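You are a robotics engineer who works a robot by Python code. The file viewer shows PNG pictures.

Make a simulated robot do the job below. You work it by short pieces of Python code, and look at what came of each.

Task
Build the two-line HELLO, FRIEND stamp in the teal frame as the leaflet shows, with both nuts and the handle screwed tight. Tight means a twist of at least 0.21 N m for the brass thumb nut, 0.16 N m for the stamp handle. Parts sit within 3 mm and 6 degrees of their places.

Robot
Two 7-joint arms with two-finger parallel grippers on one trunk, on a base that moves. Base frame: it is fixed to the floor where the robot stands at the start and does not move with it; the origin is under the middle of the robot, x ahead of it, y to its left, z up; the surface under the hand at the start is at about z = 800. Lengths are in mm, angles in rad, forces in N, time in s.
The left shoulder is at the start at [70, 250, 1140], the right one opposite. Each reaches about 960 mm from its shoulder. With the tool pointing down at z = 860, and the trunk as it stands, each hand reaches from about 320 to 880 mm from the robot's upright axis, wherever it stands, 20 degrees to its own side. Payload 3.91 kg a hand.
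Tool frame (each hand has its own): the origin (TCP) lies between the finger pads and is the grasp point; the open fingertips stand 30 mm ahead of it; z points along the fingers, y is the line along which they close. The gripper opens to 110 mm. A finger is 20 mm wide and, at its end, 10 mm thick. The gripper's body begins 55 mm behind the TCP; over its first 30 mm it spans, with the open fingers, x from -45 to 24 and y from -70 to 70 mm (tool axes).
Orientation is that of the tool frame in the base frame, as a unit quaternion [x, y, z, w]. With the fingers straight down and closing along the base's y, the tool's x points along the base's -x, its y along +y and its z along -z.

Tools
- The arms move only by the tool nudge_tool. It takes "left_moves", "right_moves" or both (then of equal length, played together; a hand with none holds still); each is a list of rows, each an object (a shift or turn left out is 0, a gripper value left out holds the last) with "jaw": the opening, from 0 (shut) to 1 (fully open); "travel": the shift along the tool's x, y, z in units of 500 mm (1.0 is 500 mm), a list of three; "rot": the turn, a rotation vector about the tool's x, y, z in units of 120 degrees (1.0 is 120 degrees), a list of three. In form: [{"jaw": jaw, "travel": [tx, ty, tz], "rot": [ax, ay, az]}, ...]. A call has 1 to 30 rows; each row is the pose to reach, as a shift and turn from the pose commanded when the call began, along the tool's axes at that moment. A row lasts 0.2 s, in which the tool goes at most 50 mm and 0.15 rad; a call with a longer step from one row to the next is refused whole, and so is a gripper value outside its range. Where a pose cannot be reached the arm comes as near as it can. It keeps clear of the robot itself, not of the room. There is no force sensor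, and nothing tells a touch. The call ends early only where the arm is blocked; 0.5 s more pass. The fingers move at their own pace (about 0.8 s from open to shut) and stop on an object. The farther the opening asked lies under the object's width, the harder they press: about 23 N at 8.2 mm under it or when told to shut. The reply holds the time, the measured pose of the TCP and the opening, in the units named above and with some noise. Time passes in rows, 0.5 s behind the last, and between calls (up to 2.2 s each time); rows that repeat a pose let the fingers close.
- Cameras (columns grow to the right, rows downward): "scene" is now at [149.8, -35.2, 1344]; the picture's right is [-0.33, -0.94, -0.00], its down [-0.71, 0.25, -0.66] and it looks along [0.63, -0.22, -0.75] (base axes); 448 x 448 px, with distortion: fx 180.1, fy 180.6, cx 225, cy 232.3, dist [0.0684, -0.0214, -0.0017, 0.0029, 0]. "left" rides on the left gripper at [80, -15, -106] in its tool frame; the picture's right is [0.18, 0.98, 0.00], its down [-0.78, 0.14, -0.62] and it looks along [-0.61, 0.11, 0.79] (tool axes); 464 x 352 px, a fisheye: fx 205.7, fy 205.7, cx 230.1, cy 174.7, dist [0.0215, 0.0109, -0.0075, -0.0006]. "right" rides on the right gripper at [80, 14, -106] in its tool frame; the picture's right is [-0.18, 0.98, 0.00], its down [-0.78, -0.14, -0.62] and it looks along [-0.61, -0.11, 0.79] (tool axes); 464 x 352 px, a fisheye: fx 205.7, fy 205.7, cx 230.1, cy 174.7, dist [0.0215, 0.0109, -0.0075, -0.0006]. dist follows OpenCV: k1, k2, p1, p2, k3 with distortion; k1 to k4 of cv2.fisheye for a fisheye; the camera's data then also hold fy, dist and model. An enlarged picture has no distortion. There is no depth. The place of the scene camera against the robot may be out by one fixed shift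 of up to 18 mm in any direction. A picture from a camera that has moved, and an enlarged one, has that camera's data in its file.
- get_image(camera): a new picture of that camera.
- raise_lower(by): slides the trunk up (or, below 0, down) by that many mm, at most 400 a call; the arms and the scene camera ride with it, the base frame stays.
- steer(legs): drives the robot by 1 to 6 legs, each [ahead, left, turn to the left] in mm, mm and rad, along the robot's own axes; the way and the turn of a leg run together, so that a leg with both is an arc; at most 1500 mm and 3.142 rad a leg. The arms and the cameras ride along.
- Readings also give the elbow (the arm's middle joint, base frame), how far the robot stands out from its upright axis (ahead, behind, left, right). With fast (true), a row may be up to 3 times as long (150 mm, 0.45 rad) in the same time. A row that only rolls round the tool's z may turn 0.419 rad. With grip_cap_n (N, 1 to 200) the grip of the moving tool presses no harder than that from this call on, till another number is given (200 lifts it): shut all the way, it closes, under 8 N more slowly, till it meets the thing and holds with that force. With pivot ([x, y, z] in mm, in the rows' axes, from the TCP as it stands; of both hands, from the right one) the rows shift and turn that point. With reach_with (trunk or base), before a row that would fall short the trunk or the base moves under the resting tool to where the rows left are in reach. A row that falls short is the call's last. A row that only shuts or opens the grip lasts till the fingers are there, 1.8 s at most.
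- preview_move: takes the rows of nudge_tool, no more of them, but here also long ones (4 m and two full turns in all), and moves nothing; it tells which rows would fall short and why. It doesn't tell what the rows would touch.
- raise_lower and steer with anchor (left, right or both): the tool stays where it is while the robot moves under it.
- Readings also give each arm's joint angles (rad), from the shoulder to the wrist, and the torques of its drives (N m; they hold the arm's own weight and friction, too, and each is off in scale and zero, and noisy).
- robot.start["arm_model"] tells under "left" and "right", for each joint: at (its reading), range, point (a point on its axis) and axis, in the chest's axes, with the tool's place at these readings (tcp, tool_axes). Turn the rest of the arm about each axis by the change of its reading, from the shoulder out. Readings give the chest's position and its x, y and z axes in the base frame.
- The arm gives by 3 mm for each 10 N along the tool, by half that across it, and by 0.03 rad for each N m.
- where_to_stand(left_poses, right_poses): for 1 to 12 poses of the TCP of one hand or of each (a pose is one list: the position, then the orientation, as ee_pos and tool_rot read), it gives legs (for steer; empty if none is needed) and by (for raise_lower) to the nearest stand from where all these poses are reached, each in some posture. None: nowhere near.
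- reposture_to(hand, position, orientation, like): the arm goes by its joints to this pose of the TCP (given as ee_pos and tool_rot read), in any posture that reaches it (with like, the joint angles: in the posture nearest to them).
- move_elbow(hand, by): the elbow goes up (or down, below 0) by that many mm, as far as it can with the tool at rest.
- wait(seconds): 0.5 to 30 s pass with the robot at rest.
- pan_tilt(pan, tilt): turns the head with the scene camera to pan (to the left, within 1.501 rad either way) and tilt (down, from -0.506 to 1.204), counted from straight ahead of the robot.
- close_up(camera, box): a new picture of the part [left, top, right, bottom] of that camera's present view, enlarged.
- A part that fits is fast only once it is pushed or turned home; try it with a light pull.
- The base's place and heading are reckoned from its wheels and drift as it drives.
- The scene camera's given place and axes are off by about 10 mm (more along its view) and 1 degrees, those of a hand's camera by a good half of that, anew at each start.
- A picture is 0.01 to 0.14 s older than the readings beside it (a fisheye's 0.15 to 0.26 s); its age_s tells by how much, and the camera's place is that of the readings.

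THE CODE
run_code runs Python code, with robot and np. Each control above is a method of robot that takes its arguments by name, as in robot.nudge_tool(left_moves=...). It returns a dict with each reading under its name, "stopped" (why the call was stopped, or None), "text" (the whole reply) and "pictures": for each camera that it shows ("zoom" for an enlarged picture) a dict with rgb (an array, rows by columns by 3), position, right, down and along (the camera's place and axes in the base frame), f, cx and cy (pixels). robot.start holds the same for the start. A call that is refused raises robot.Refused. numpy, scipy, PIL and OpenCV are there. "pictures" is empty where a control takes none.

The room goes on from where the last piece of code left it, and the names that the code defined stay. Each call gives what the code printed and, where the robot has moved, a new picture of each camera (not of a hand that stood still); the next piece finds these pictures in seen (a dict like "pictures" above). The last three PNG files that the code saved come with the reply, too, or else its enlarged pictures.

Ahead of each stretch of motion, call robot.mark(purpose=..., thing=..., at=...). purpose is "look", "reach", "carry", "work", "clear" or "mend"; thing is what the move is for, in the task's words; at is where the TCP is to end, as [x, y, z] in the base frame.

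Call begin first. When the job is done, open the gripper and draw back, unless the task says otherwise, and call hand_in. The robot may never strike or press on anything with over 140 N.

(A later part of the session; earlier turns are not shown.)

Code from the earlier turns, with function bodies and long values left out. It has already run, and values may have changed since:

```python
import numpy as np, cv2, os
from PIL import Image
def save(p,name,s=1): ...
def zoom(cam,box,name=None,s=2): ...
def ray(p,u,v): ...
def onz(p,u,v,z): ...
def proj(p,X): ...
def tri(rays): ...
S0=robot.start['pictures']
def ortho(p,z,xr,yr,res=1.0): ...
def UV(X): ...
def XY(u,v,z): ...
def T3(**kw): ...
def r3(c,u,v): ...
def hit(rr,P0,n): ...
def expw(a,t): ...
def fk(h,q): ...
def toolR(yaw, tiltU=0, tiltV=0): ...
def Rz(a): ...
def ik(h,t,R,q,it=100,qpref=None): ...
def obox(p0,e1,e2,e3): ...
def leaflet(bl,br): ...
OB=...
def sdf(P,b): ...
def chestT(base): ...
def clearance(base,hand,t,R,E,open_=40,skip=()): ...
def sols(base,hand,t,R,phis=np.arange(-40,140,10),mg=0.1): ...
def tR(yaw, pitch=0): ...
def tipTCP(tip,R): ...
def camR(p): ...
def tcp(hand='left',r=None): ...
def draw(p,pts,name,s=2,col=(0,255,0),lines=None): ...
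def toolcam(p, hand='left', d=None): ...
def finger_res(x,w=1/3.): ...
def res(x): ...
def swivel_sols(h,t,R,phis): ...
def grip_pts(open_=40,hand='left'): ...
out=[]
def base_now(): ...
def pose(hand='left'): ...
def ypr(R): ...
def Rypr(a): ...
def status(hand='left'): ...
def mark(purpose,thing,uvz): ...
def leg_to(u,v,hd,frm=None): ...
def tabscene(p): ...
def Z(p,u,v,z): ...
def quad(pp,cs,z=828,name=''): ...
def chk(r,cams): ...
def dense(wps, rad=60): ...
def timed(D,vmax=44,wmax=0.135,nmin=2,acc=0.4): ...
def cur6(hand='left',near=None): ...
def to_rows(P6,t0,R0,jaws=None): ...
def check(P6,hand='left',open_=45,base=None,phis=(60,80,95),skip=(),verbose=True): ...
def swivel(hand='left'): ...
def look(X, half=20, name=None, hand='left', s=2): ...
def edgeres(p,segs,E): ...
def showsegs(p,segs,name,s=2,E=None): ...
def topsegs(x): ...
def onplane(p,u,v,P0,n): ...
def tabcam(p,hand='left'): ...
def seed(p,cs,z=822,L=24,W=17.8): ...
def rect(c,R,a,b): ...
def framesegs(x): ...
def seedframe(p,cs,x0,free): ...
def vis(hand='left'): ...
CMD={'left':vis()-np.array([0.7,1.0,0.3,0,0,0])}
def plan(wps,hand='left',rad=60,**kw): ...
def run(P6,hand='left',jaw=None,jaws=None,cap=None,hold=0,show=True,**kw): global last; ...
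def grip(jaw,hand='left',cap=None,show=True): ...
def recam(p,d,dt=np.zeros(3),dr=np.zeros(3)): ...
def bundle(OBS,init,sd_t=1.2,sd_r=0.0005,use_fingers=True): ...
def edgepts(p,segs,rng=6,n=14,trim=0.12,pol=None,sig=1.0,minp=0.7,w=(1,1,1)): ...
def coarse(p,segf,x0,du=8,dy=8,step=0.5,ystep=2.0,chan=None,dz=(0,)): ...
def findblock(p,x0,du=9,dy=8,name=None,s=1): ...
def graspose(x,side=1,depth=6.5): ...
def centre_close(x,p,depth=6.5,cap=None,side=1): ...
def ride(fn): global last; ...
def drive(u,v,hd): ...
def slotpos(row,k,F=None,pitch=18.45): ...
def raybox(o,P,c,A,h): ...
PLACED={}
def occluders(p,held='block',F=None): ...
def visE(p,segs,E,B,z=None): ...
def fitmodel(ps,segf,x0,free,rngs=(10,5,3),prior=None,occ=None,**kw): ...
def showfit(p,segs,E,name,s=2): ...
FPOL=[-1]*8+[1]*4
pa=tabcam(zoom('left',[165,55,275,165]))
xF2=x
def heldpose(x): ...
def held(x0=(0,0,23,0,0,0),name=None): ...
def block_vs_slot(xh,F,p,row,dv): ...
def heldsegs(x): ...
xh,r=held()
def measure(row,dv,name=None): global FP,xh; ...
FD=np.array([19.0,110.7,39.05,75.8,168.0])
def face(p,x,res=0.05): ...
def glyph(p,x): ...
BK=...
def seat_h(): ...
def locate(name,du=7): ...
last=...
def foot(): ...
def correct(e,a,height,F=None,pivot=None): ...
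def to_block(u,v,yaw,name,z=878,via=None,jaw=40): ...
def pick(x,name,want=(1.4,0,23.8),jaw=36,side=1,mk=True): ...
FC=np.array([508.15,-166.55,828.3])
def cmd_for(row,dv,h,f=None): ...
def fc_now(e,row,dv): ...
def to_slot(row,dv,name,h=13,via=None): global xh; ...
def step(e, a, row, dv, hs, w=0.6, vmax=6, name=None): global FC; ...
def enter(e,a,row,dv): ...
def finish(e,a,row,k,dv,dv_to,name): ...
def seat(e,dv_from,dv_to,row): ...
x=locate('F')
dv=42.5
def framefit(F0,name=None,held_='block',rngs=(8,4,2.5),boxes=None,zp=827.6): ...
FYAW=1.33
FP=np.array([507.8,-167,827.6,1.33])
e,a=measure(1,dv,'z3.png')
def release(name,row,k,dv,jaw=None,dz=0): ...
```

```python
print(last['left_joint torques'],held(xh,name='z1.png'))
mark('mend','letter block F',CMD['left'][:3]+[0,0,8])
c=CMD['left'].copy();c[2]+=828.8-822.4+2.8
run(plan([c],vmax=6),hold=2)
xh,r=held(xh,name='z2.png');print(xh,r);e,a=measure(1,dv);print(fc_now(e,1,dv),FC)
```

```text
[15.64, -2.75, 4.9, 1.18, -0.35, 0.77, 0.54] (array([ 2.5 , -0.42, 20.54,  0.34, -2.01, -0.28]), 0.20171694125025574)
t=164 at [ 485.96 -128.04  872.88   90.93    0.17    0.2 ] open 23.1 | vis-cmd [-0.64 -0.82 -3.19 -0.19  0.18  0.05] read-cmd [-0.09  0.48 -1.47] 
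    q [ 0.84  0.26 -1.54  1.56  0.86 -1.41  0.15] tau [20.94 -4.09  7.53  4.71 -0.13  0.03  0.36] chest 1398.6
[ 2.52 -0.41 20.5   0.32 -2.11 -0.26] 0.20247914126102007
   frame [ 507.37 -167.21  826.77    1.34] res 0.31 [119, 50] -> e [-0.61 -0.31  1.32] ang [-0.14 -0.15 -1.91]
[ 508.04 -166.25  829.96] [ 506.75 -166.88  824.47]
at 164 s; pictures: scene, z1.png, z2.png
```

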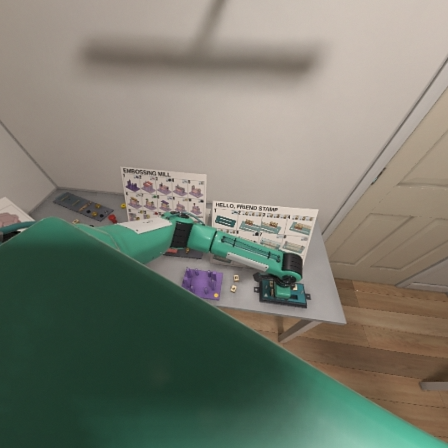

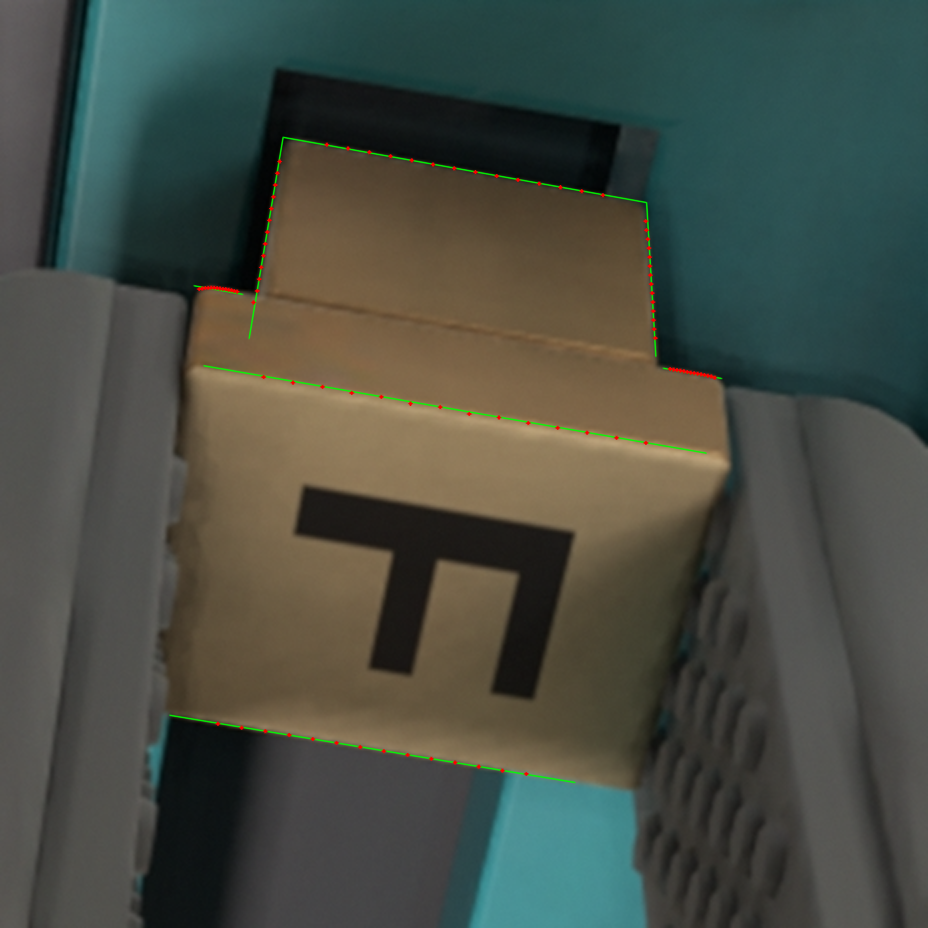

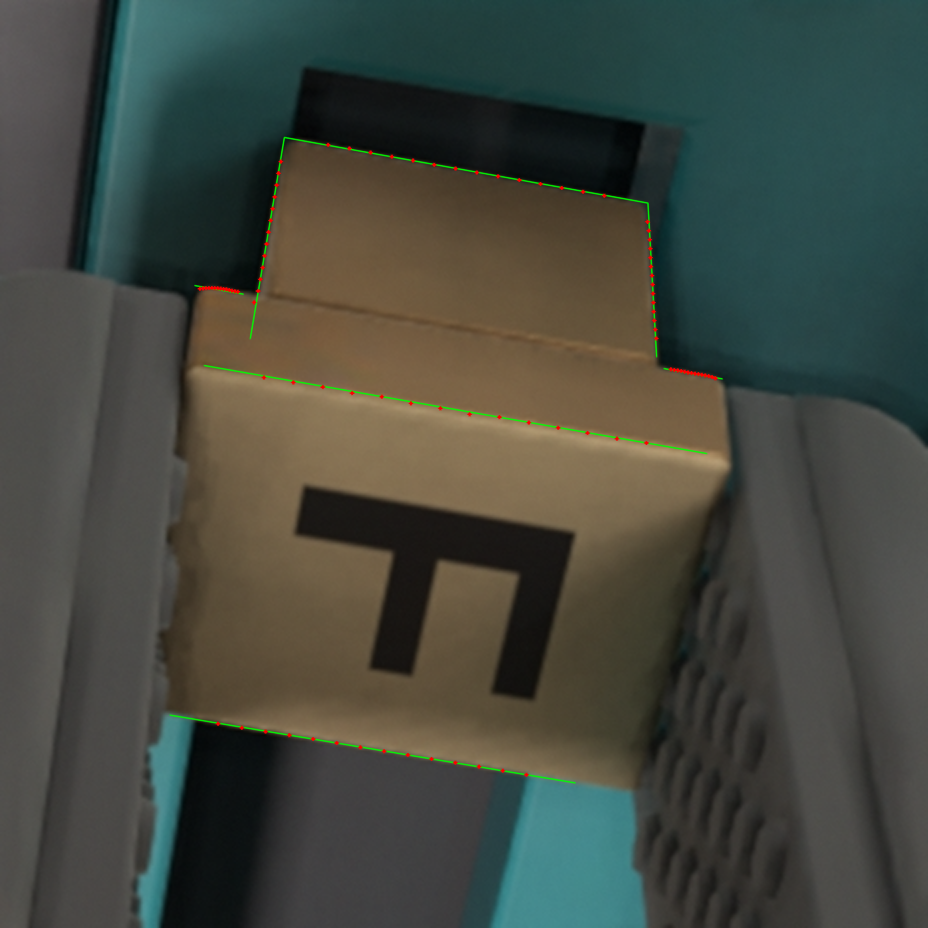

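```python
FC=np.array([507.5,-166.6,829.3])
def step(e,a,row,dv,hs,w=0.6,vmax=6,name=None):
    global FC
    f=fc_now(e,row,dv);FC=FC+w*(f-FC);ee=e+Rz(-np.radians(FP[3]))@(f-FC)
    run(plan([correct(ee,a*[1,0.7,0.7],h) for h in hs],vmax=vmax,rad=1),hold=2,show=False)
    e,a=measure(row,dv,name);print('   FC now',fc_now(e,row,dv));return e,a
def enter(e,a,row,dv):
    global xh,FC
    for i in range(3):
        z0=FC[2]
        e,a=step(e,a,row,dv,[1.3,-2.8] if e[2]>1.3 else [-2.8],w=0.7,vmax=3.5)
        if e[2]<-1.3: return e,a
        print('   not in: lifting');c=CMD['left'].copy();c[2]+=4.6;c[:3]-=Rz(np.radians(FP[3]))@(e*[0.6,0.4,0])
        run(plan([c],vmax=4),hold=2,show=False);xh,r=held(xh);e,a=measure(row,dv)
    raise RuntimeError('does not enter')
mark('carry','letter block F',CMD['left'][:3]+[0,0,-17])
finish(e,a,1,0,dv,46.0,'F')
BK['R']=np.array([535.5,33,826,14.2])
def to_block(u,v,yaw,name,z=878,via=None,jaw=40,up=50):
    mark('reach','letter block '+name,(u,v,850))
    c=CMD['left'];wps=[[c[0],c[1],c[2]+up,c[3],0,0]]
    P=plan(wps+via+[[u,v,z+22,yaw]],rad=[22]+[90]*len(via));P=np.vstack([P,[[u,v,z+k,yaw,0,0] for k in (12,4,0)]]);check(P,open_=jaw)
    run(P,jaws=[None]*3+[jaw]*(len(P)-1),hold=2)
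to_block(*BK['R'][:2],104.2,'R',via=[[510,-45,915,98]]);x=locate('R')
```

```text
frame [ 507.56 -167.55  828.1     1.35] res 0.14 [116, 65] -> e [-0.27  0.38 -1.63] ang [-0.11 -0.18 -0.66]
   FC now [ 508.16 -166.73  828.6 ]
   frame [ 508.37 -168.53  826.96    1.13] res 0.28 [116, 71] -> e [  0.48   0.64 -14.4 ] ang [ 0.11 -0.1  -0.55]
  arm clear {60: (125, 'purple'), 80: (125, 'purple'), 95: (125, 'purple')} hand clear (45, 'purple') 
  qmin [ 1.17  0.18 -2.05  1.53  1.06 -1.1   0.33] qmax [ 1.28  0.61 -1.97  1.82  1.22 -1.04  0.44]
t=170 at [536.25  32.64 877.22 104.2    0.1    0.06] open 39.7 | vis-cmd [ 0.75 -0.36 -0.78  0.    0.1   0.06] read-cmd [-0.24  0.16  0.8 ] 
    q [ 0.8   0.65 -1.49  1.8   0.87 -1.33  0.23] tau [18.95  1.83  8.31  4.37 -0.04  0.01  0.41] chest 1397.2
R [533.9   30.48 826.29  14.22  24.    18.  ] res 0.23
at 170 s; pictures: scene, left, z2.png, z1.png
```

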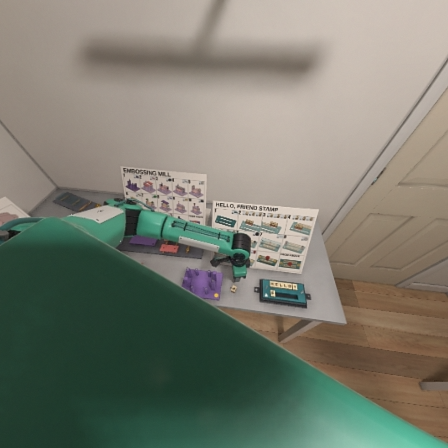

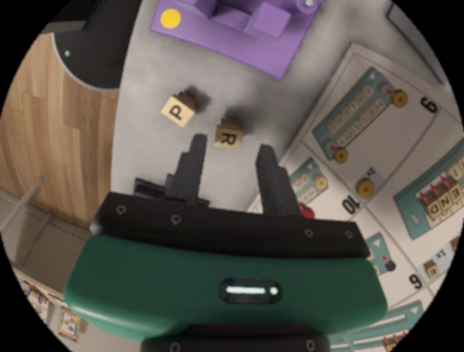

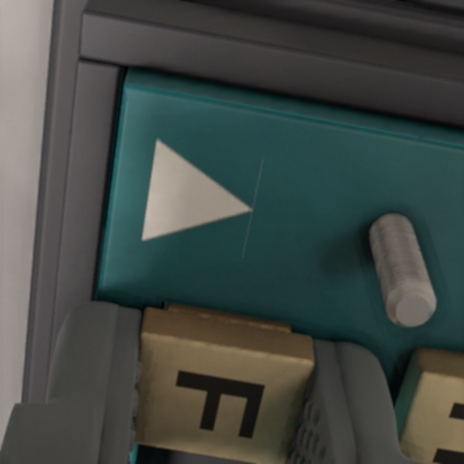

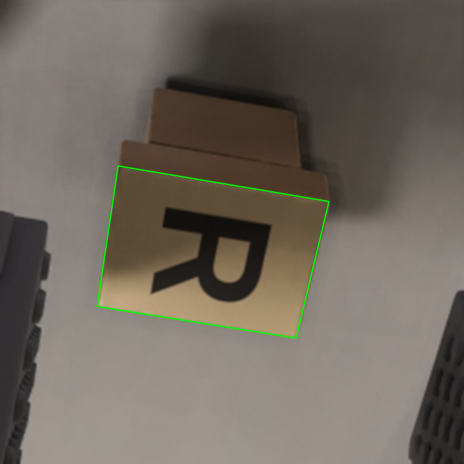

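```python
pick(x,'R',jaw=34)
dv=24.0
e,a=to_slot(1,dv,'R',via=[[505,-50,935,97]],h=14)
e,a=step(e,a,1,dv,[9,2.5],w=0.4,vmax=8,name='z3.png')
```

```text
before closing: top-face fit [ 1.34 -0.62 22.44] side fit [ 1.32 -0.71 22.57  0.05 -0.32  0.02] res 0.29 0.17 dyaw -0.03
   opening 23.1
  arm clear {60: (118, 'purple'), 80: (118, 'purple'), 95: (118, 'purple')} hand clear (42, 'purple') 
  qmin [ 1.16  0.14 -2.04  1.52  1.05 -1.13  0.34] qmax [ 1.33  0.59 -1.98  1.83  1.28 -1.05  0.45]
t=175 at [ 488.94 -145.01  886.65   91.03   -0.07    0.19] open 23.1 | vis-cmd [ 0.72 -0.47 -4.11 -0.09 -0.07  0.19] read-cmd [-0.57  1.58 -1.76] 
    q [ 0.87  0.23 -1.53  1.55  0.89 -1.44  0.15] tau [21.93 -4.48  8.13  4.48 -0.03 -0.04  0.42] chest 1396.0
   held [ 1.26 -0.25 22.7   0.12  0.57  0.03] res 0.21
   frame [ 508.95 -168.39  826.23    1.57] res 0.19 [83, 59] -> e [-0.46  1.3  13.42] ang [-0.57 -0.2   0.76]
   FC now [ 508.38 -167.98  830.34]
   frame [ 508.19 -167.04  828.58    1.5 ] res 0.13 [80, 29] -> e [-0.41  0.27  2.67] ang [-0.06  0.13  0.14]
   FC now [ 508.46 -167.29  829.82]
at 176 s; pictures: scene, left, z1.png, z2.png, z3.png
```

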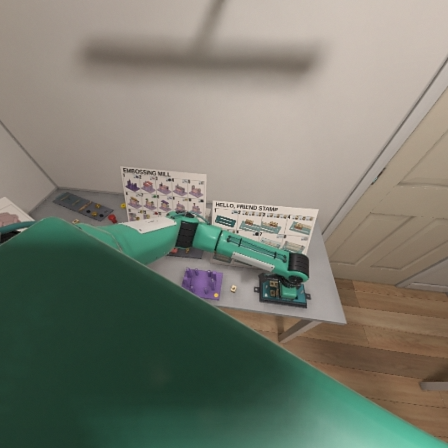

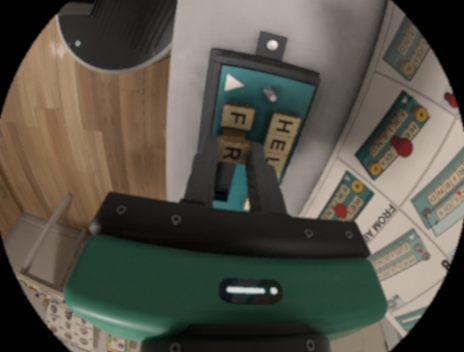

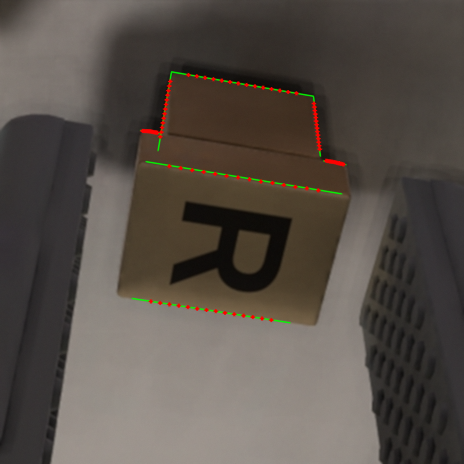

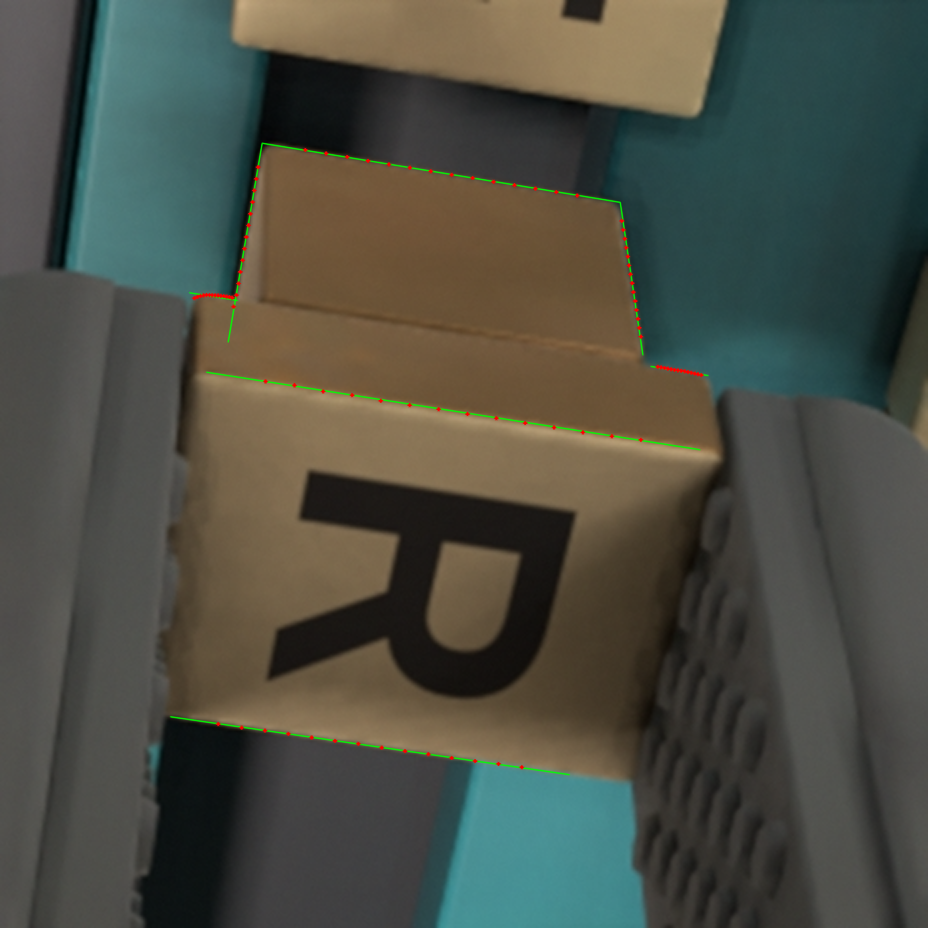

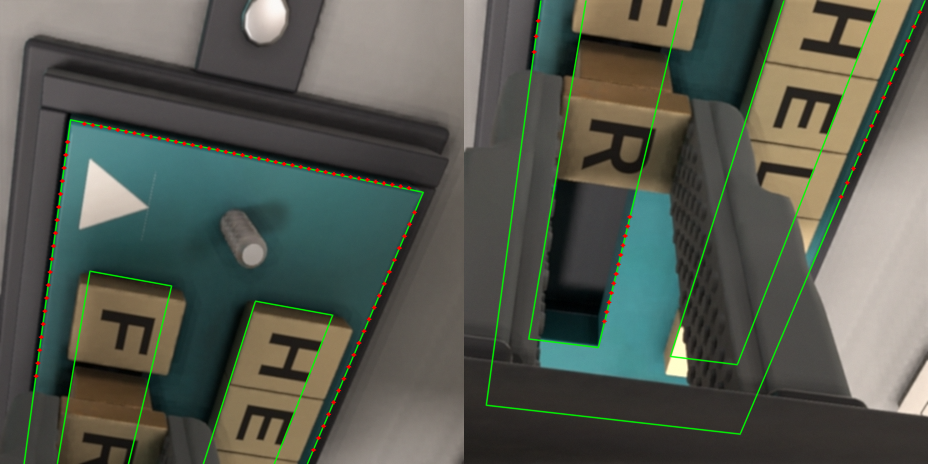

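```python
finish(e,a,1,1,dv,27.9,'R')
OB['hello']=leaflet((600,160),(612,-268))
tI=np.array([846,-78,850.]);RI=tR(115);out=[]
for U_ in (240,280,310):
  for V_ in (-150,-50,50,150,250):
    for hd in (-15,-30,-45,-60):
      for zc in (1400,):
        base=(U_,V_,hd,zc);ss=[s for s in sols(base,'left',tI,RI,phis=np.array([65,80,95,110]),mg=0.1) if s[1][5]<0]
        if len(ss)>=4:
            c=[int(clearance(base,'left',tI,RI,E)[0][0]) for ph,q,m,E in ss]
            s2=[s for s in sols(base,'left',(488,-160,860),tR(91),phis=np.array([65,80,95,110]),mg=0.05) if s[1][5]<0]
            c2=[int(clearance(base,'left',np.array((488,-160,860.)),tR(91),E)[0][0]) for ph,q,m,E in s2]
            out.append((min(c[:3])+0.3*c[3],base,c,ss[1][1],c2))
out.sort(key=lambda x:-x[0])
for o in out[:14]:print(o[1:])
```

```text
frame [ 507.72 -167.73  825.6     1.57] res 0.10 [80, 33] -> e [-0.   -0.44 -1.92] ang [-0.09  0.15  0.2 ]
   FC now [ 508.37 -166.75  829.  ]
   frame [ 508.01 -167.83  822.95    1.89] res 0.28 [66, 29] -> e [  0.22   0.69 -11.22] ang [-0.35  0.28  0.28]
Traceback (most recent call last):
  File "code87", line 2, in <module>
    finish(e,a,1,1,dv,27.9,'R')
    ~~~~~~^^^^^^^^^^^^^^^^^^^^^
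  File "code74", line 11, in finish
    assert e[2]<seat_h()+2.0
           ^^^^^^^^^^^^^^^^^
AssertionError
at 179 s; pictures: scene, left, z2.png
```

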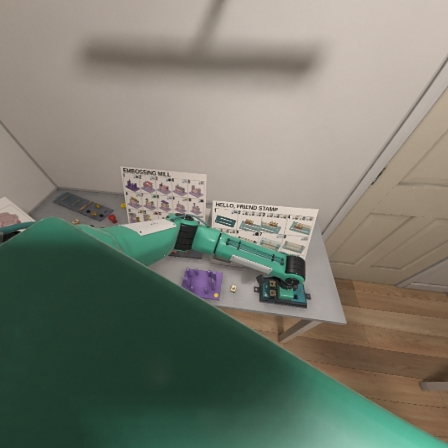

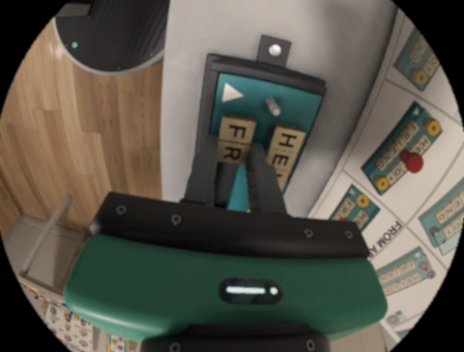

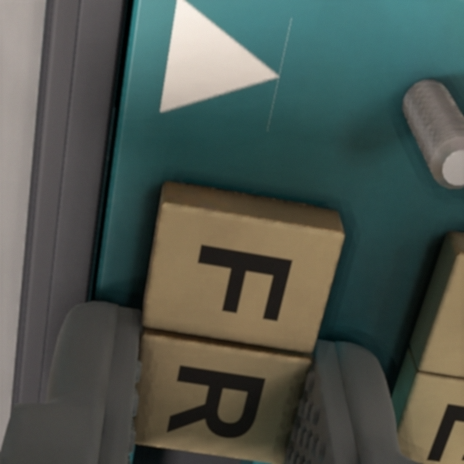

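```python
RF=Rz(np.radians(xF2[3]));TRI=np.array([RF.T@(Z(pa,u,v,xF2[2])-xF2[:3])*0.986 for u,v in[(135,152),(266,249),(135,294)]]);print(TRI)
_framesegs=framesegs
def trisegs(x):
    R=Rz(np.radians(x[3]));q=[x[:3]+R@np.r_[x[9+2*i:11+2*i],0] for i in range(3)];return [(q[i],q[(i+1)%3]) for i in range(3)]
xt,r,E=fitmodel(pa,trisegs,np.r_[xF2,(TRI[:,:2]/0.986).ravel()],range(9,15),rngs=(3,2),w=(1,0,0),pol=[1]*3);TRI=xt[9:].reshape(3,2)*0.986;print(TRI,r,len(E[0]))
def framesegs(x): return _framesegs(x)+trisegs(np.r_[x[:9],TRI.ravel()])
FPOL=[-1]*8+[1]*4+[1]*3
def framefit(F0,name=None,held_='block',rngs=(8,4,2.5),boxes=None,zp=827.5,skip=(11,)):
    full=tabcam(robot.get_image(camera='left')['pictures']['left']);ps=[]
    if boxes is None:
        sg=np.array(_framesegs(np.r_[F0,FD])[8:]);s=np.linspace(0,1,20)[None,:,None];uv=proj(full,(sg[:,:1]*(1-s)+sg[:,1:]*s).reshape(-1,3))
        v0=max(uv[:,1].min()-6,0);v1=min(uv[:,1].max()+6,212);n=int(np.ceil((v1-v0)/85));boxes=[]
        for a_,b_ in zip(np.linspace(v0,v1,n+1)[:-1],np.linspace(v0,v1,n+1)[1:]):
            m=(uv[:,1]>a_-10)&(uv[:,1]<b_+10);boxes.append([int(max(uv[m,0].min()-6,0)),int(a_),int(min(uv[m,0].max()+7,464)),int(b_)+1])
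    for b in boxes: ps.append(tabcam(zoom('left',b)))
    x=np.r_[F0,FD];x[2]=zp
    def sf(x):
        s=framesegs(x)
        for k in skip: s[k]=(s[k][0],s[k][0]+1e-6)
        return s
    pr=lambda x:np.repeat([(x[2]-zp)/1.0*0.15,(x[3]-FYAW)/0.15*0.15],25)
    x,r,Es=fitmodel(ps,sf,x,(0,1,2,3),rngs=rngs,pol=FPOL,w=(0,1,0),n=40,trim=0.04,occ=lambda p,x:occluders(p,held_,x),prior=pr)
    if name:
        ims=[]
        for p,E in zip(ps,Es): showfit(p,framesegs(x),E,'tmp.png',1);ims.append(np.array(Image.open('tmp.png')))
        os.remove('tmp.png');Image.fromarray(np.hstack(ims)).save(name)
    return x[:4],r,ps[0],[len(e) for e in Es]
FP[2:]=[827.5,1.33];e,a=measure(1,27.9,'z3.png')
```

```text
[[-33.27  77.58   0.  ]
 [-19.09  70.72   0.  ]
 [-33.14  63.57   0.  ]]
[[-33.25  77.67]
 [-19.07  70.66]
 [-33.22  63.55]] 0.014681437958398116 42
   frame [ 507.72 -167.06  827.34    1.34] res 0.12 [156, 32] -> e [  0.22  -0.28 -15.6 ] ang [0.21 0.28 0.28]
at 179 s; pictures: z3.png
```

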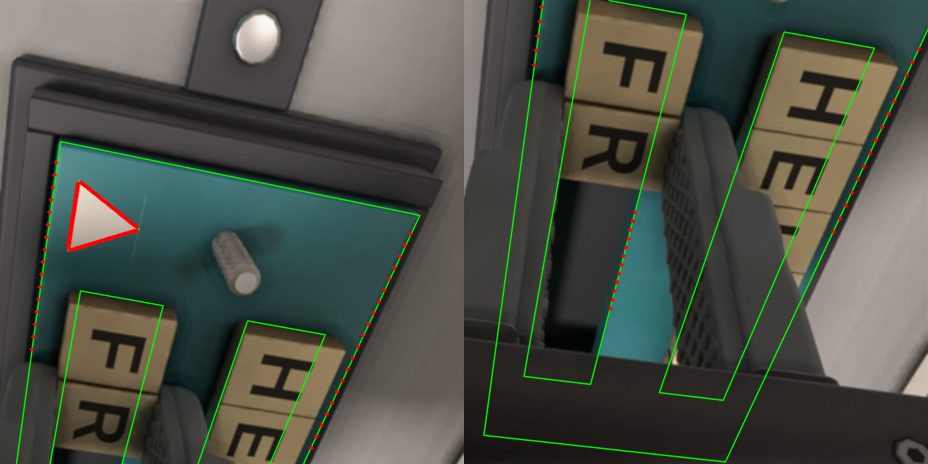

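```python
release('R',1,1,27.7,dz=-0.8)
OB['hello']=leaflet((600,160),(612,-268))
tI=np.array([846,-78,850.]);RI=tR(115);out=[]
for U_ in (240,280,310):
  for V_ in (-150,-50,50,150,250):
    for hd in (-15,-30,-45,-60):
      for zc in (1400,):
        base=(U_,V_,hd,zc);ss=[s for s in sols(base,'left',tI,RI,phis=np.array([65,80,95,110]),mg=0.1) if s[1][5]<0]
        if len(ss)>=4:
            c=[int(clearance(base,'left',tI,RI,E)[0][0]) for ph,q,m,E in ss]
            s2=[s for s in sols(base,'left',(488,-160,860),tR(91),phis=np.array([65,80,95,110]),mg=0.05) if s[1][5]<0]
            c2=[int(clearance(base,'left',np.array((488,-160,860.)),tR(91),E)[0][0]) for ph,q,m,E in s2]
            out.append((min(c[:3])+0.3*c[3],base,c,ss[1][1],c2))
out.sort(key=lambda x:-x[0])
for o in out[:16]:print(o[1:])
```

```text
((310, 150, -45, 1400), [42, 42, 41, 37], array([ 1.1 ,  0.63, -1.84,  1.48,  1.18, -1.01,  0.66]), [123, 88, 51, 11])
((280, 250, -60, 1400), [42, 42, 41, 36], array([ 1.02,  0.78, -1.69,  1.37,  1.24, -1.01,  0.63]), [128, 94, 57, 15])
((280, 150, -60, 1400), [41, 42, 41, 32], array([ 0.83,  0.99, -1.54,  1.61,  1.1 , -1.02,  0.66]), [117, 80, 42, 4])
((310, 250, -45, 1400), [41, 41, 40, 35], array([ 1.15,  0.39, -1.87,  1.19,  1.34, -1.01,  0.57]), [136, 105, 72, 31])
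((280, 150, -45, 1400), [41, 40, 38, 26], array([ 1.09,  0.64, -1.81,  1.41,  1.22, -1.01,  0.57]), [126, 91, 54, 10])
((310, 50, -45, 1400), [35, 42, 40, 28], array([ 0.97,  0.87, -1.74,  1.69,  1.04, -1.02,  0.66]), [113, 75, 37, 0])
((280, 250, -45, 1400), [38, 38, 35, 24], array([ 1.14,  0.4 , -1.84,  1.11,  1.37, -1.02,  0.48]), [141, 110, 75, 38])
((240, 250, -60, 1400), [39, 39, 35, 22], array([ 1.01,  0.78, -1.65,  1.27,  1.3 , -1.01,  0.5 ]), [133, 100, 64, 19])
((310, 150, -30, 1400), [39, 38, 35, 22], array([ 1.17,  0.28, -1.94,  1.23,  1.31, -1.01,  0.49]), [102, 67, 23])
((310, 50, -30, 1400), [41, 40, 36, 18], array([ 1.13,  0.52, -1.91,  1.49,  1.17, -1.01,  0.54]), [121, 86, 49, 7])
((310, 250, -60, 1400), [33, 39, 42, 27], array([ 1.03,  0.76, -1.73,  1.43,  1.21, -1.01,  0.72]), [125, 91, 54, 15])
((280, 50, -45, 1400), [42, 40, 36, 15], array([ 0.96,  0.88, -1.7 ,  1.62,  1.09, -1.02,  0.56]), [114, 78, 41, 5])
((280, 50, -60, 1400), [42, 41, 37, 10], array([ 0.39,  1.16, -1.13,  1.77,  0.97, -1.03,  0.59]), [107, 69, 33, 0])
((240, 150, -60, 1400), [41, 39, 35, 15], array([ 0.82,  1.  , -1.48,  1.52,  1.16, -1.01,  0.53]), [120, 84, 48, 7])
((240, 150, -45, 1400), [38, 36, 29, 10], array([ 1.08,  0.65, -1.77,  1.31,  1.28, -1.01,  0.44]), [131, 97, 61, 16])
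((310, -50, -45, 1400), [42, 40, 32, 0], array([ 0.65,  1.09, -1.45,  1.83,  0.93, -1.03,  0.55]), [65, 31, 0])
at 180 s; pictures: scene, left
```

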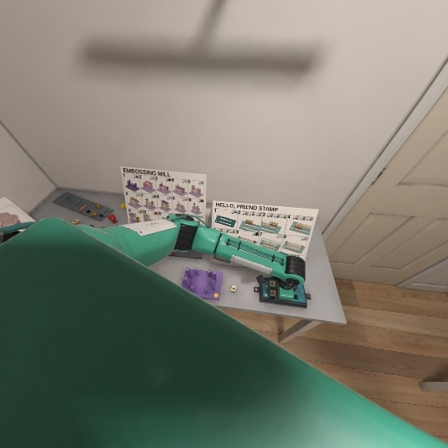

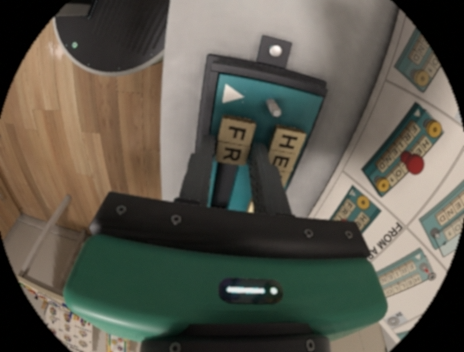

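```python
mark('reach','letter block I',(846,-78,850))
c=CMD['left'];P=plan([[c[0],c[1],c[2]+60,c[3]],[530,-120,1180,125]],rad=40);run(P,jaws=[None]*3+[40]*30,show=False)
drive(290,190,-48);print(swivel(),UV(last['left_elbow']))
P=plan([[800,-90,1195,112],[865,-80,1150,115],[862,-80,1040,115]],rad=60);check(P,open_=40,phis=(65,80,95,110))
run(P,hold=2);print(swivel(),UV(last['left_elbow']))
BK['I']=np.array([848,-78,826,25.])
pI=look(BK['I'][:3],45,'z2.png');xI,r,E=findblock(pI,BK['I'],du=16,name='z1.png');print(xI,r)
```

```text
base [ 285.29  187.17  -47.25 1398.  ] hand [ 631.95 -179.4  1178.38   97.98    0.      0.08] None
103.0 [ 860.5   113.44 1316.8 ]
  arm clear {65: (48, 'wall'), 80: (42, 'wall'), 95: (45, 'wall'), 110: (60, 'wall')} hand clear (41, 'hello') 
  qmin [ 1.18  0.4  -1.51  1.67  1.28 -1.62  0.58] qmax [ 1.46  0.81 -1.45  1.88  1.49 -1.44  0.85]
t=187 at [ 863.12  -80.62 1039.2   114.67   -0.09    0.31] open 40.1 | vis-cmd [ 1.12 -0.62 -0.8  -0.33 -0.09  0.31] read-cmd [1.71 0.65 1.  ] 
    q [ 1.13  0.79 -1.4   1.7   1.25 -1.46  0.59] tau [23.15  2.54 10.67  1.44 -0.12  0.08  0.45] chest 1399.2
96.00000000000001 [ 900.34  290.19 1279.8 ]
[843.28 -75.95 824.87  24.93  24.    18.  ] 0.1256757271022313
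at 187 s; pictures: scene, right, left, z2.png, z1.png
```

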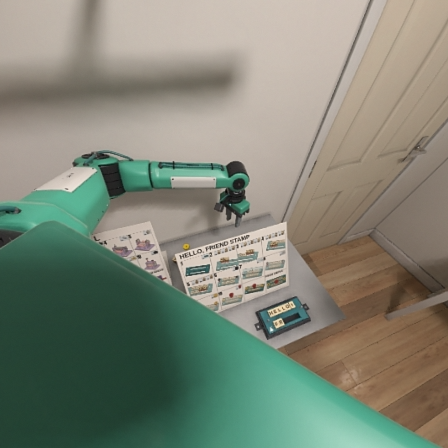

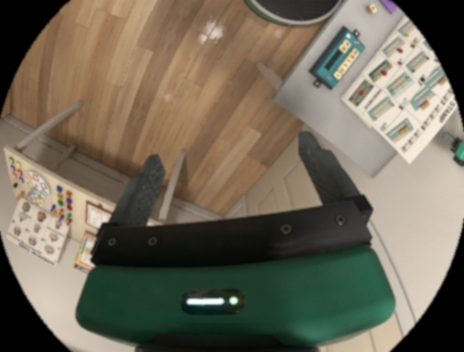

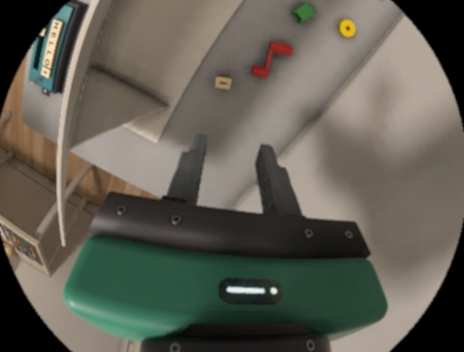

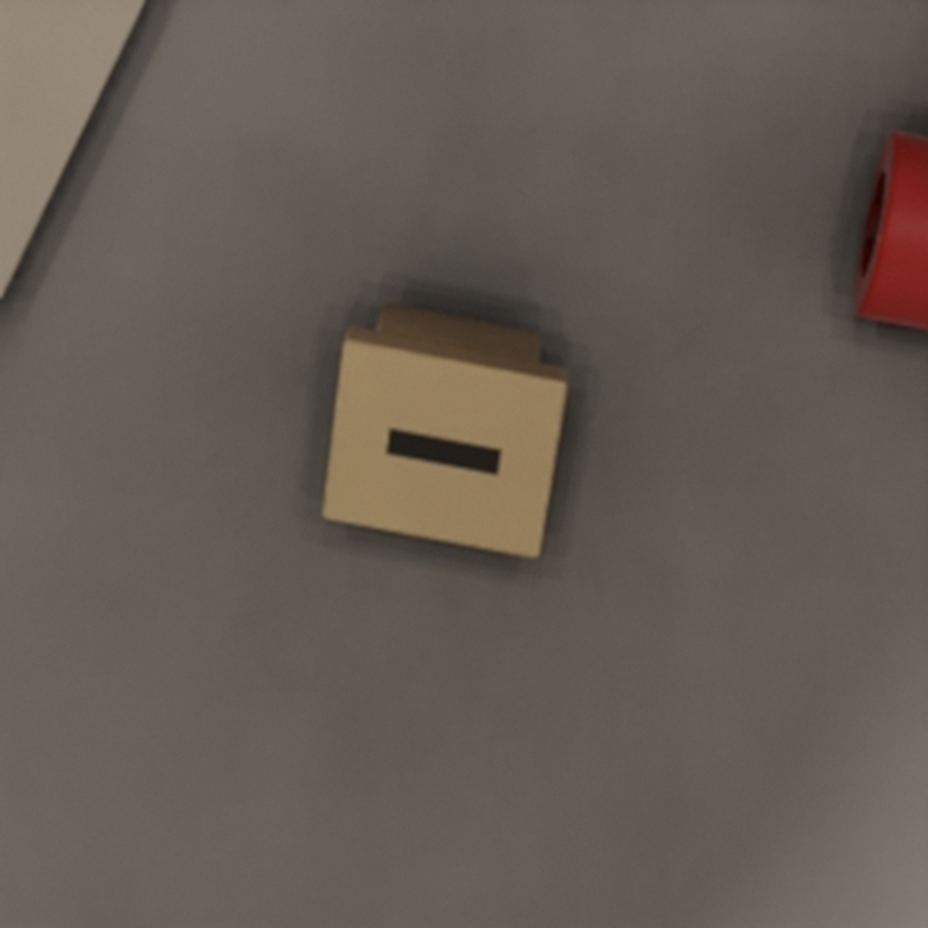

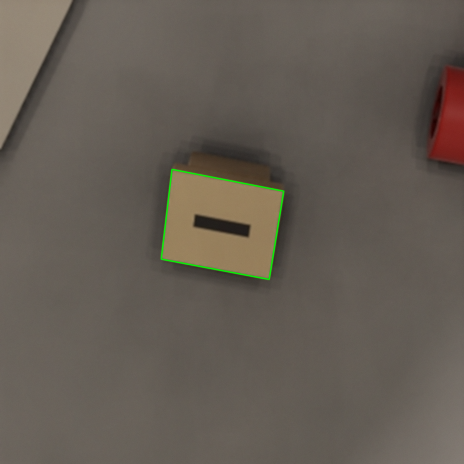

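```python
BK['I']=xI[:4]
P=plan([[860,-78,915,115],[844,-76,890,115]],rad=20,vmax=35);P=np.vstack([P,[[844,-76.5,z,115,0,0] for z in (882,878)]]);check(P,open_=40,phis=(65,80,95,110))
run(P,hold=2);print(swivel(),UV(last['left_elbow']));x=locate('I')
```

```text
arm clear {65: (37, 'hello'), 80: (37, 'hello'), 95: (37, 'hello'), 110: (37, 'hello')} hand clear (25, 'hello') 
  qmin [ 0.94  0.66 -1.49  1.44  1.1  -1.42  0.53] qmax [ 1.15  0.77 -1.46  1.65  1.26 -1.21  0.58]
t=190 at [846.34 -77.88 876.88 114.63   0.1    0.24] open 40.1 | vis-cmd [ 2.34 -1.38 -1.12 -0.37  0.1   0.24] read-cmd [ 1.18 -1.59  0.5 ] 
    q [ 0.94  0.68 -1.49  1.48  1.09 -1.21  0.56] tau [23.77  4.03  8.23  2.61 -0.11  0.09  0.47] chest 1397.1
95.0 [ 869.86  269.32 1205.4 ]
I [845.69 -75.39 827.13  24.91  24.    18.  ] res 0.37
at 190 s; pictures: scene, left, z1.png
```

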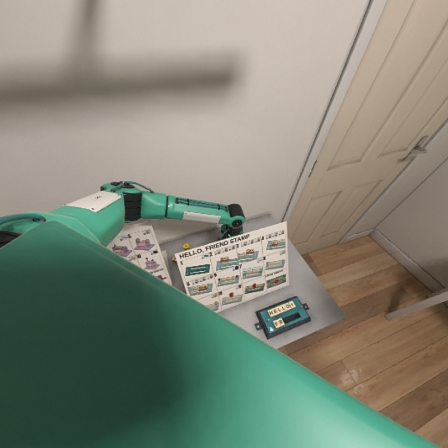

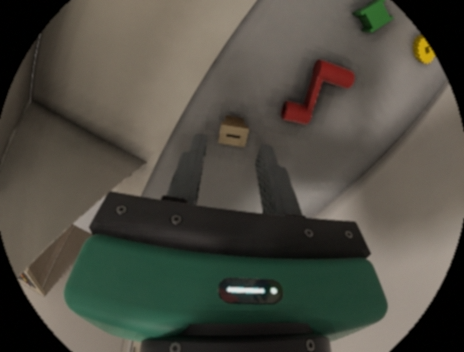

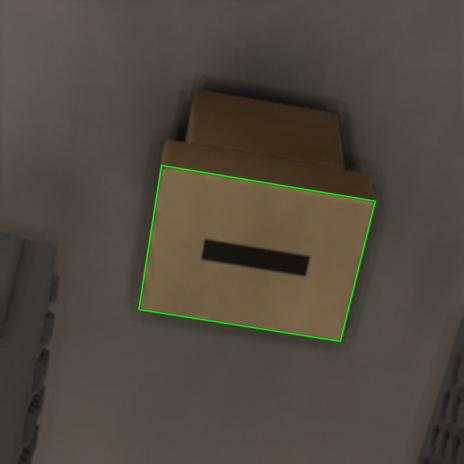

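```python
pick(x,'I')
mark('carry','letter block I',(488,-160,860))
c=CMD['left'];P=plan([[c[0],c[1],c[2]+35,c[3]],[863,-80,915,115],[863,-80,1130,112],[800,-90,1200,105]],rad=[15,20,50]);check(P,open_=24,phis=(65,80,95,110));run(P,show=False)
drive(60,50,-20)
def refind(held_='block',du=14):
    global FP
    full=tabcam(robot.get_image(camera='left')['pictures']['left']);p=look(FP[:3]+[-26,70,0],45)
    x=coarse(p,lambda x:trisegs(np.r_[x[:9],TRI.ravel()]),np.r_[FP[:2],827.5,FYAW,FD],du=du,dy=2,step=0.6,ystep=2,chan=lambda f:np.log(f[...,0]+15))
    print('   coarse frame',x[:4]);FP=x[:4].copy();FP[3]=FYAW
def framefit_free(held_='block',name=None):
    global FP,FYAW
    for i in range(3):
        FP,r,p_,n_=framefit(FP,name,held_);FYAW=FP[3]
    print('   frame',FP,'res %.2f'%r,n_);return p_
def arrive(row,dv,name,via,h=32):
    global xh,FC
    s=cmd_for(row,dv,h,np.array([1.8,-0.3,47.]));mark('carry','letter block '+name,s[:3]+[0,0,-h-17])
    P=plan(via+[s+[0,0,50,0,0,0],s+[0,0,22,0,0,0]],rad=[90]*len(via)+[24]);P=np.vstack([P,[s+[0,0,k,0,0,0] for k in (11,4,0)]]);check(P,open_=24)
    run(P,hold=2);xh,r=held(name='z2.png');print('   held',xh,'res %.2f'%r)
    refind();framefit_free(name='z3.png');e,a=measure(row,dv);f=fc_now(e,row,dv);print('   FC now',f,'was',FC)
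    FC=0.6*f+0.4*(FP[:3]+[0,0.8,1.8]);return e,a
dv=5.5
e,a=arrive(1,dv,'I',[[520,-100,1120,100]])
```

```text
before closing: top-face fit [-0.36 -1.82 25.32] side fit [-0.14 -1.87 24.99  0.08 -0.37 -0.27] res 0.17 0.16 dyaw 0.24
   opening 22.9
  arm clear {65: (37, 'hello'), 80: (37, 'hello'), 95: (37, 'hello'), 110: (35, 'hello')} hand clear (25, 'hello') 
  qmin [ 0.93  0.65 -1.49  1.42  1.09 -1.64  0.52] qmax [ 1.46  0.8  -1.45  1.87  1.51 -1.2   0.62]
base [  58.05   47.08  -20.32 1399.  ] hand [ 639.63   37.56 1200.59  132.04   -0.13    0.1 ] None
  arm clear {60: (202, 'hello'), 80: (200, 'hello'), 95: (181, 'hello')} hand clear (122, 'hello') 
  qmin [ 1.28  0.11 -2.02  1.5   1.28 -1.41  0.34] qmax [ 1.73  0.73 -1.81  1.92  1.64 -1.09  0.61]
t=200 at [ 492.69 -163.84  907.52   91.01    0.08   -0.41] open 22.9 | vis-cmd [ 3.65  0.12 -1.35 -0.33  0.08 -0.41] read-cmd [1.61 0.68 0.23] 
    q [ 1.02  0.18 -1.69  1.52  1.02 -1.35  0.23] tau [23.79 -4.47  9.36  3.35 -0.19  0.04  0.43] chest 1400.2
   held [ 1.06 -0.37 24.68  0.05 -1.29 -0.43] res 0.21
   coarse frame [ 506.92 -169.06  827.5    -0.67]
   frame [ 506.84 -169.86  825.41    1.32] res 0.15 [53, 48]
   frame [ 506.84 -169.86  825.41    1.31] res 0.18 [54, 48] -> e [ 6.06  1.86 33.15] ang [ 0.13  0.03 -1.7 ]
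   FC now [ 502.84 -169.91  826.76] was [ 508.35 -167.21  829.87]
at 200 s; pictures: scene, right, left, z1.png, z2.png, z3.png
```

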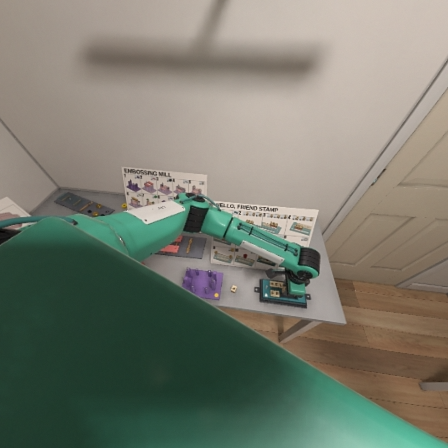

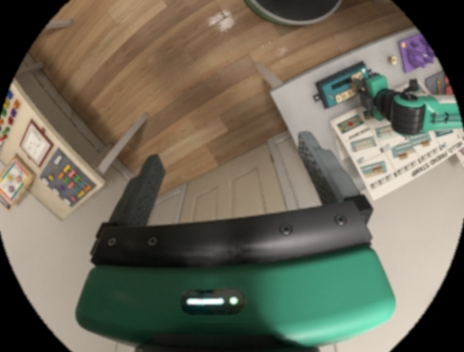

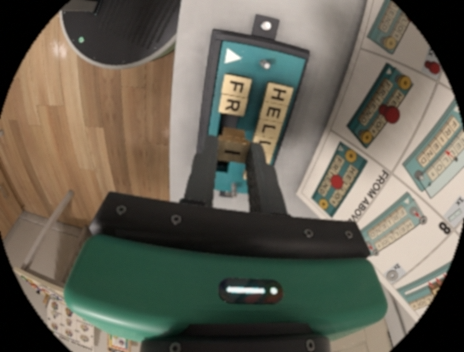

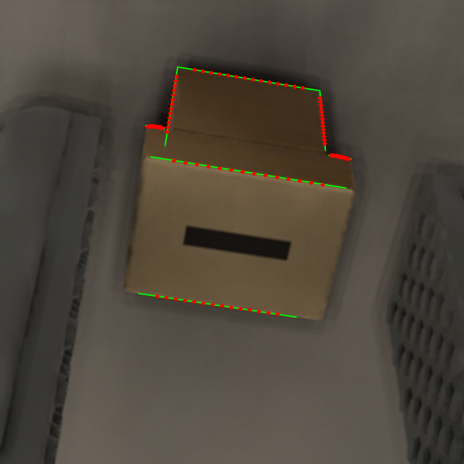

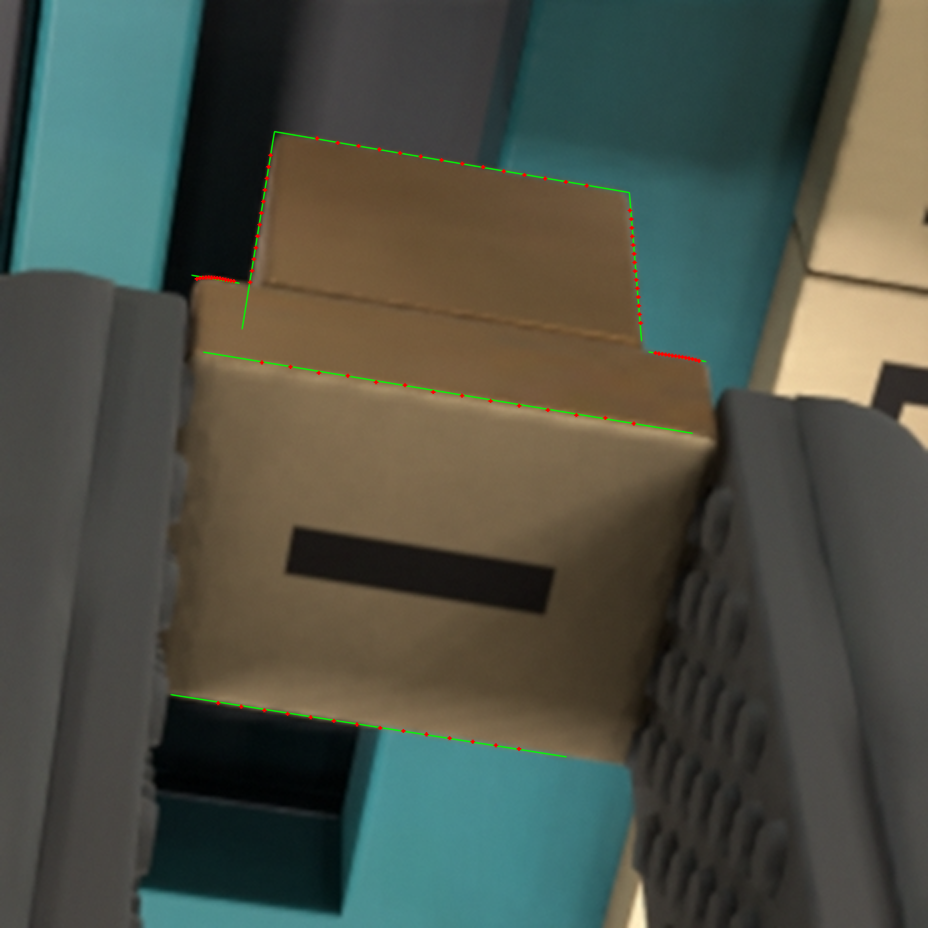

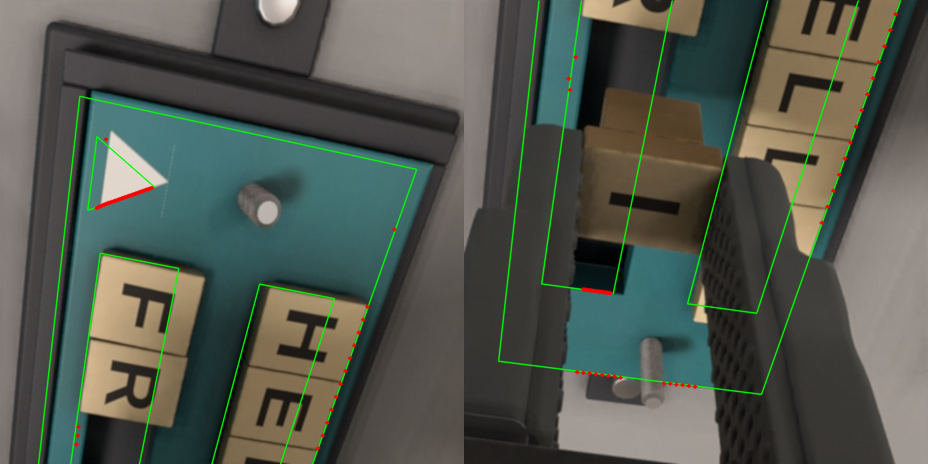

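```python
def refind(held_='block',du=14):
    global FP
    p=look(FP[:3]+[-26,70,0],45)
    x=coarse(p,lambda x:trisegs(np.r_[x[:9],TRI.ravel()]),np.r_[FP[:2],827.5,FYAW,FD],du=du,dy=0,step=0.5,chan=lambda f:np.log(f[...,0]+15))
    print('   coarse frame',x[:4]);FP=x[:4].copy()
refind();framefit_free(name='z3.png');e,a=measure(1,dv);f=fc_now(e,1,dv);print(f);FC=0.5*f+0.5*(FP[:3]+[0,0.8,1.8]);print(FC)
```

```text
coarse frame [ 509.34 -167.86  827.5     1.32]
   frame [ 509.38 -168.21  827.48    1.17] res 0.14 [173, 68]
   frame [ 509.34 -168.23  827.31    1.14] res 0.15 [173, 69] -> e [ 3.5   0.24 31.24] ang [ 0.31  0.03 -1.7 ]
[ 505.34 -168.28  828.66]
[ 507.34 -167.86  828.88]
at 200 s; pictures: z3.png
```

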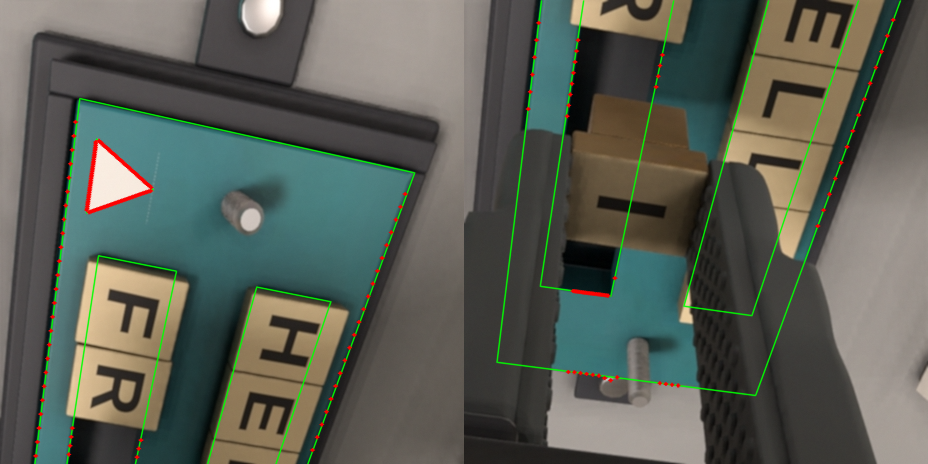

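```python
FYAW=1.2
e,a=step(e,a,1,dv,[12,3],w=0.0,vmax=12)
if abs(e[0])>1.2: e,a=step(e,a,1,dv,[2],w=0.7,vmax=4)
finish(e,a,1,2,dv,9.7,'I')
```

```text
frame [ 509.87 -167.27  826.63    1.27] res 0.16 [158, 64, 42] -> e [ 1.53 -0.38  4.35] ang [ 0.3   0.02 -0.67]
   FC now [ 505.81 -167.47  827.53]
   frame [ 509.3  -167.66  827.51    1.26] res 0.13 [156, 94, 48] -> e [-0.08  1.36  2.08] ang [-0.27  0.04 -0.12]
   FC now [ 506.38 -168.95  827.86]
   frame [ 510.17 -168.47  827.68    1.21] res 0.13 [156, 106, 50] -> e [-0.1   0.27 -2.91] ang [-0.23  0.11 -0.06]
   FC now [ 506.46 -168.82  827.99]
   frame [ 508.39 -168.57  826.71    1.19] res 0.17 [155, 145, 27] -> e [ -0.27  -1.09 -16.85] ang [-0.19  0.02 -0.11]
at 206 s; pictures: scene, left, z2.png
```

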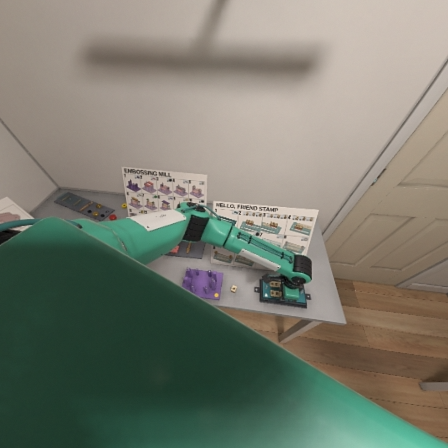

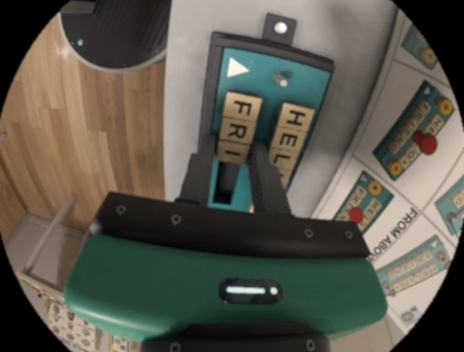

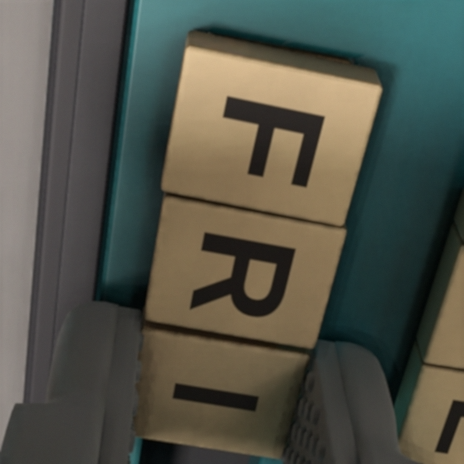

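```python
print('leg foot',[UV(onz(S0['left'],(u+.5)/3-.5,(v+.5)/3-.5,0)) for u,v in[(806,216),(819,205)]])
print('leg top',[UV(onz(S0['left'],(u+.5)/3-.5,(v+.5)/3-.5,z)) for u,v in[(962,322),(940,345)] for z in (700,)])
pk=tabscene(zoom('scene',[0,150,130,240],'z1.png'))
pk2=tabscene(zoom('scene',[50,180,125,230],'z2.png'))
```

```text
leg foot [array([374.84, 644.07,   0.  ]), array([340.67, 642.88,   0.  ])]
leg top [array([334.95, 648.26, 700.  ]), array([365.78, 654.59, 700.  ])]
at 206 s; pictures: z1.png, z2.png
```

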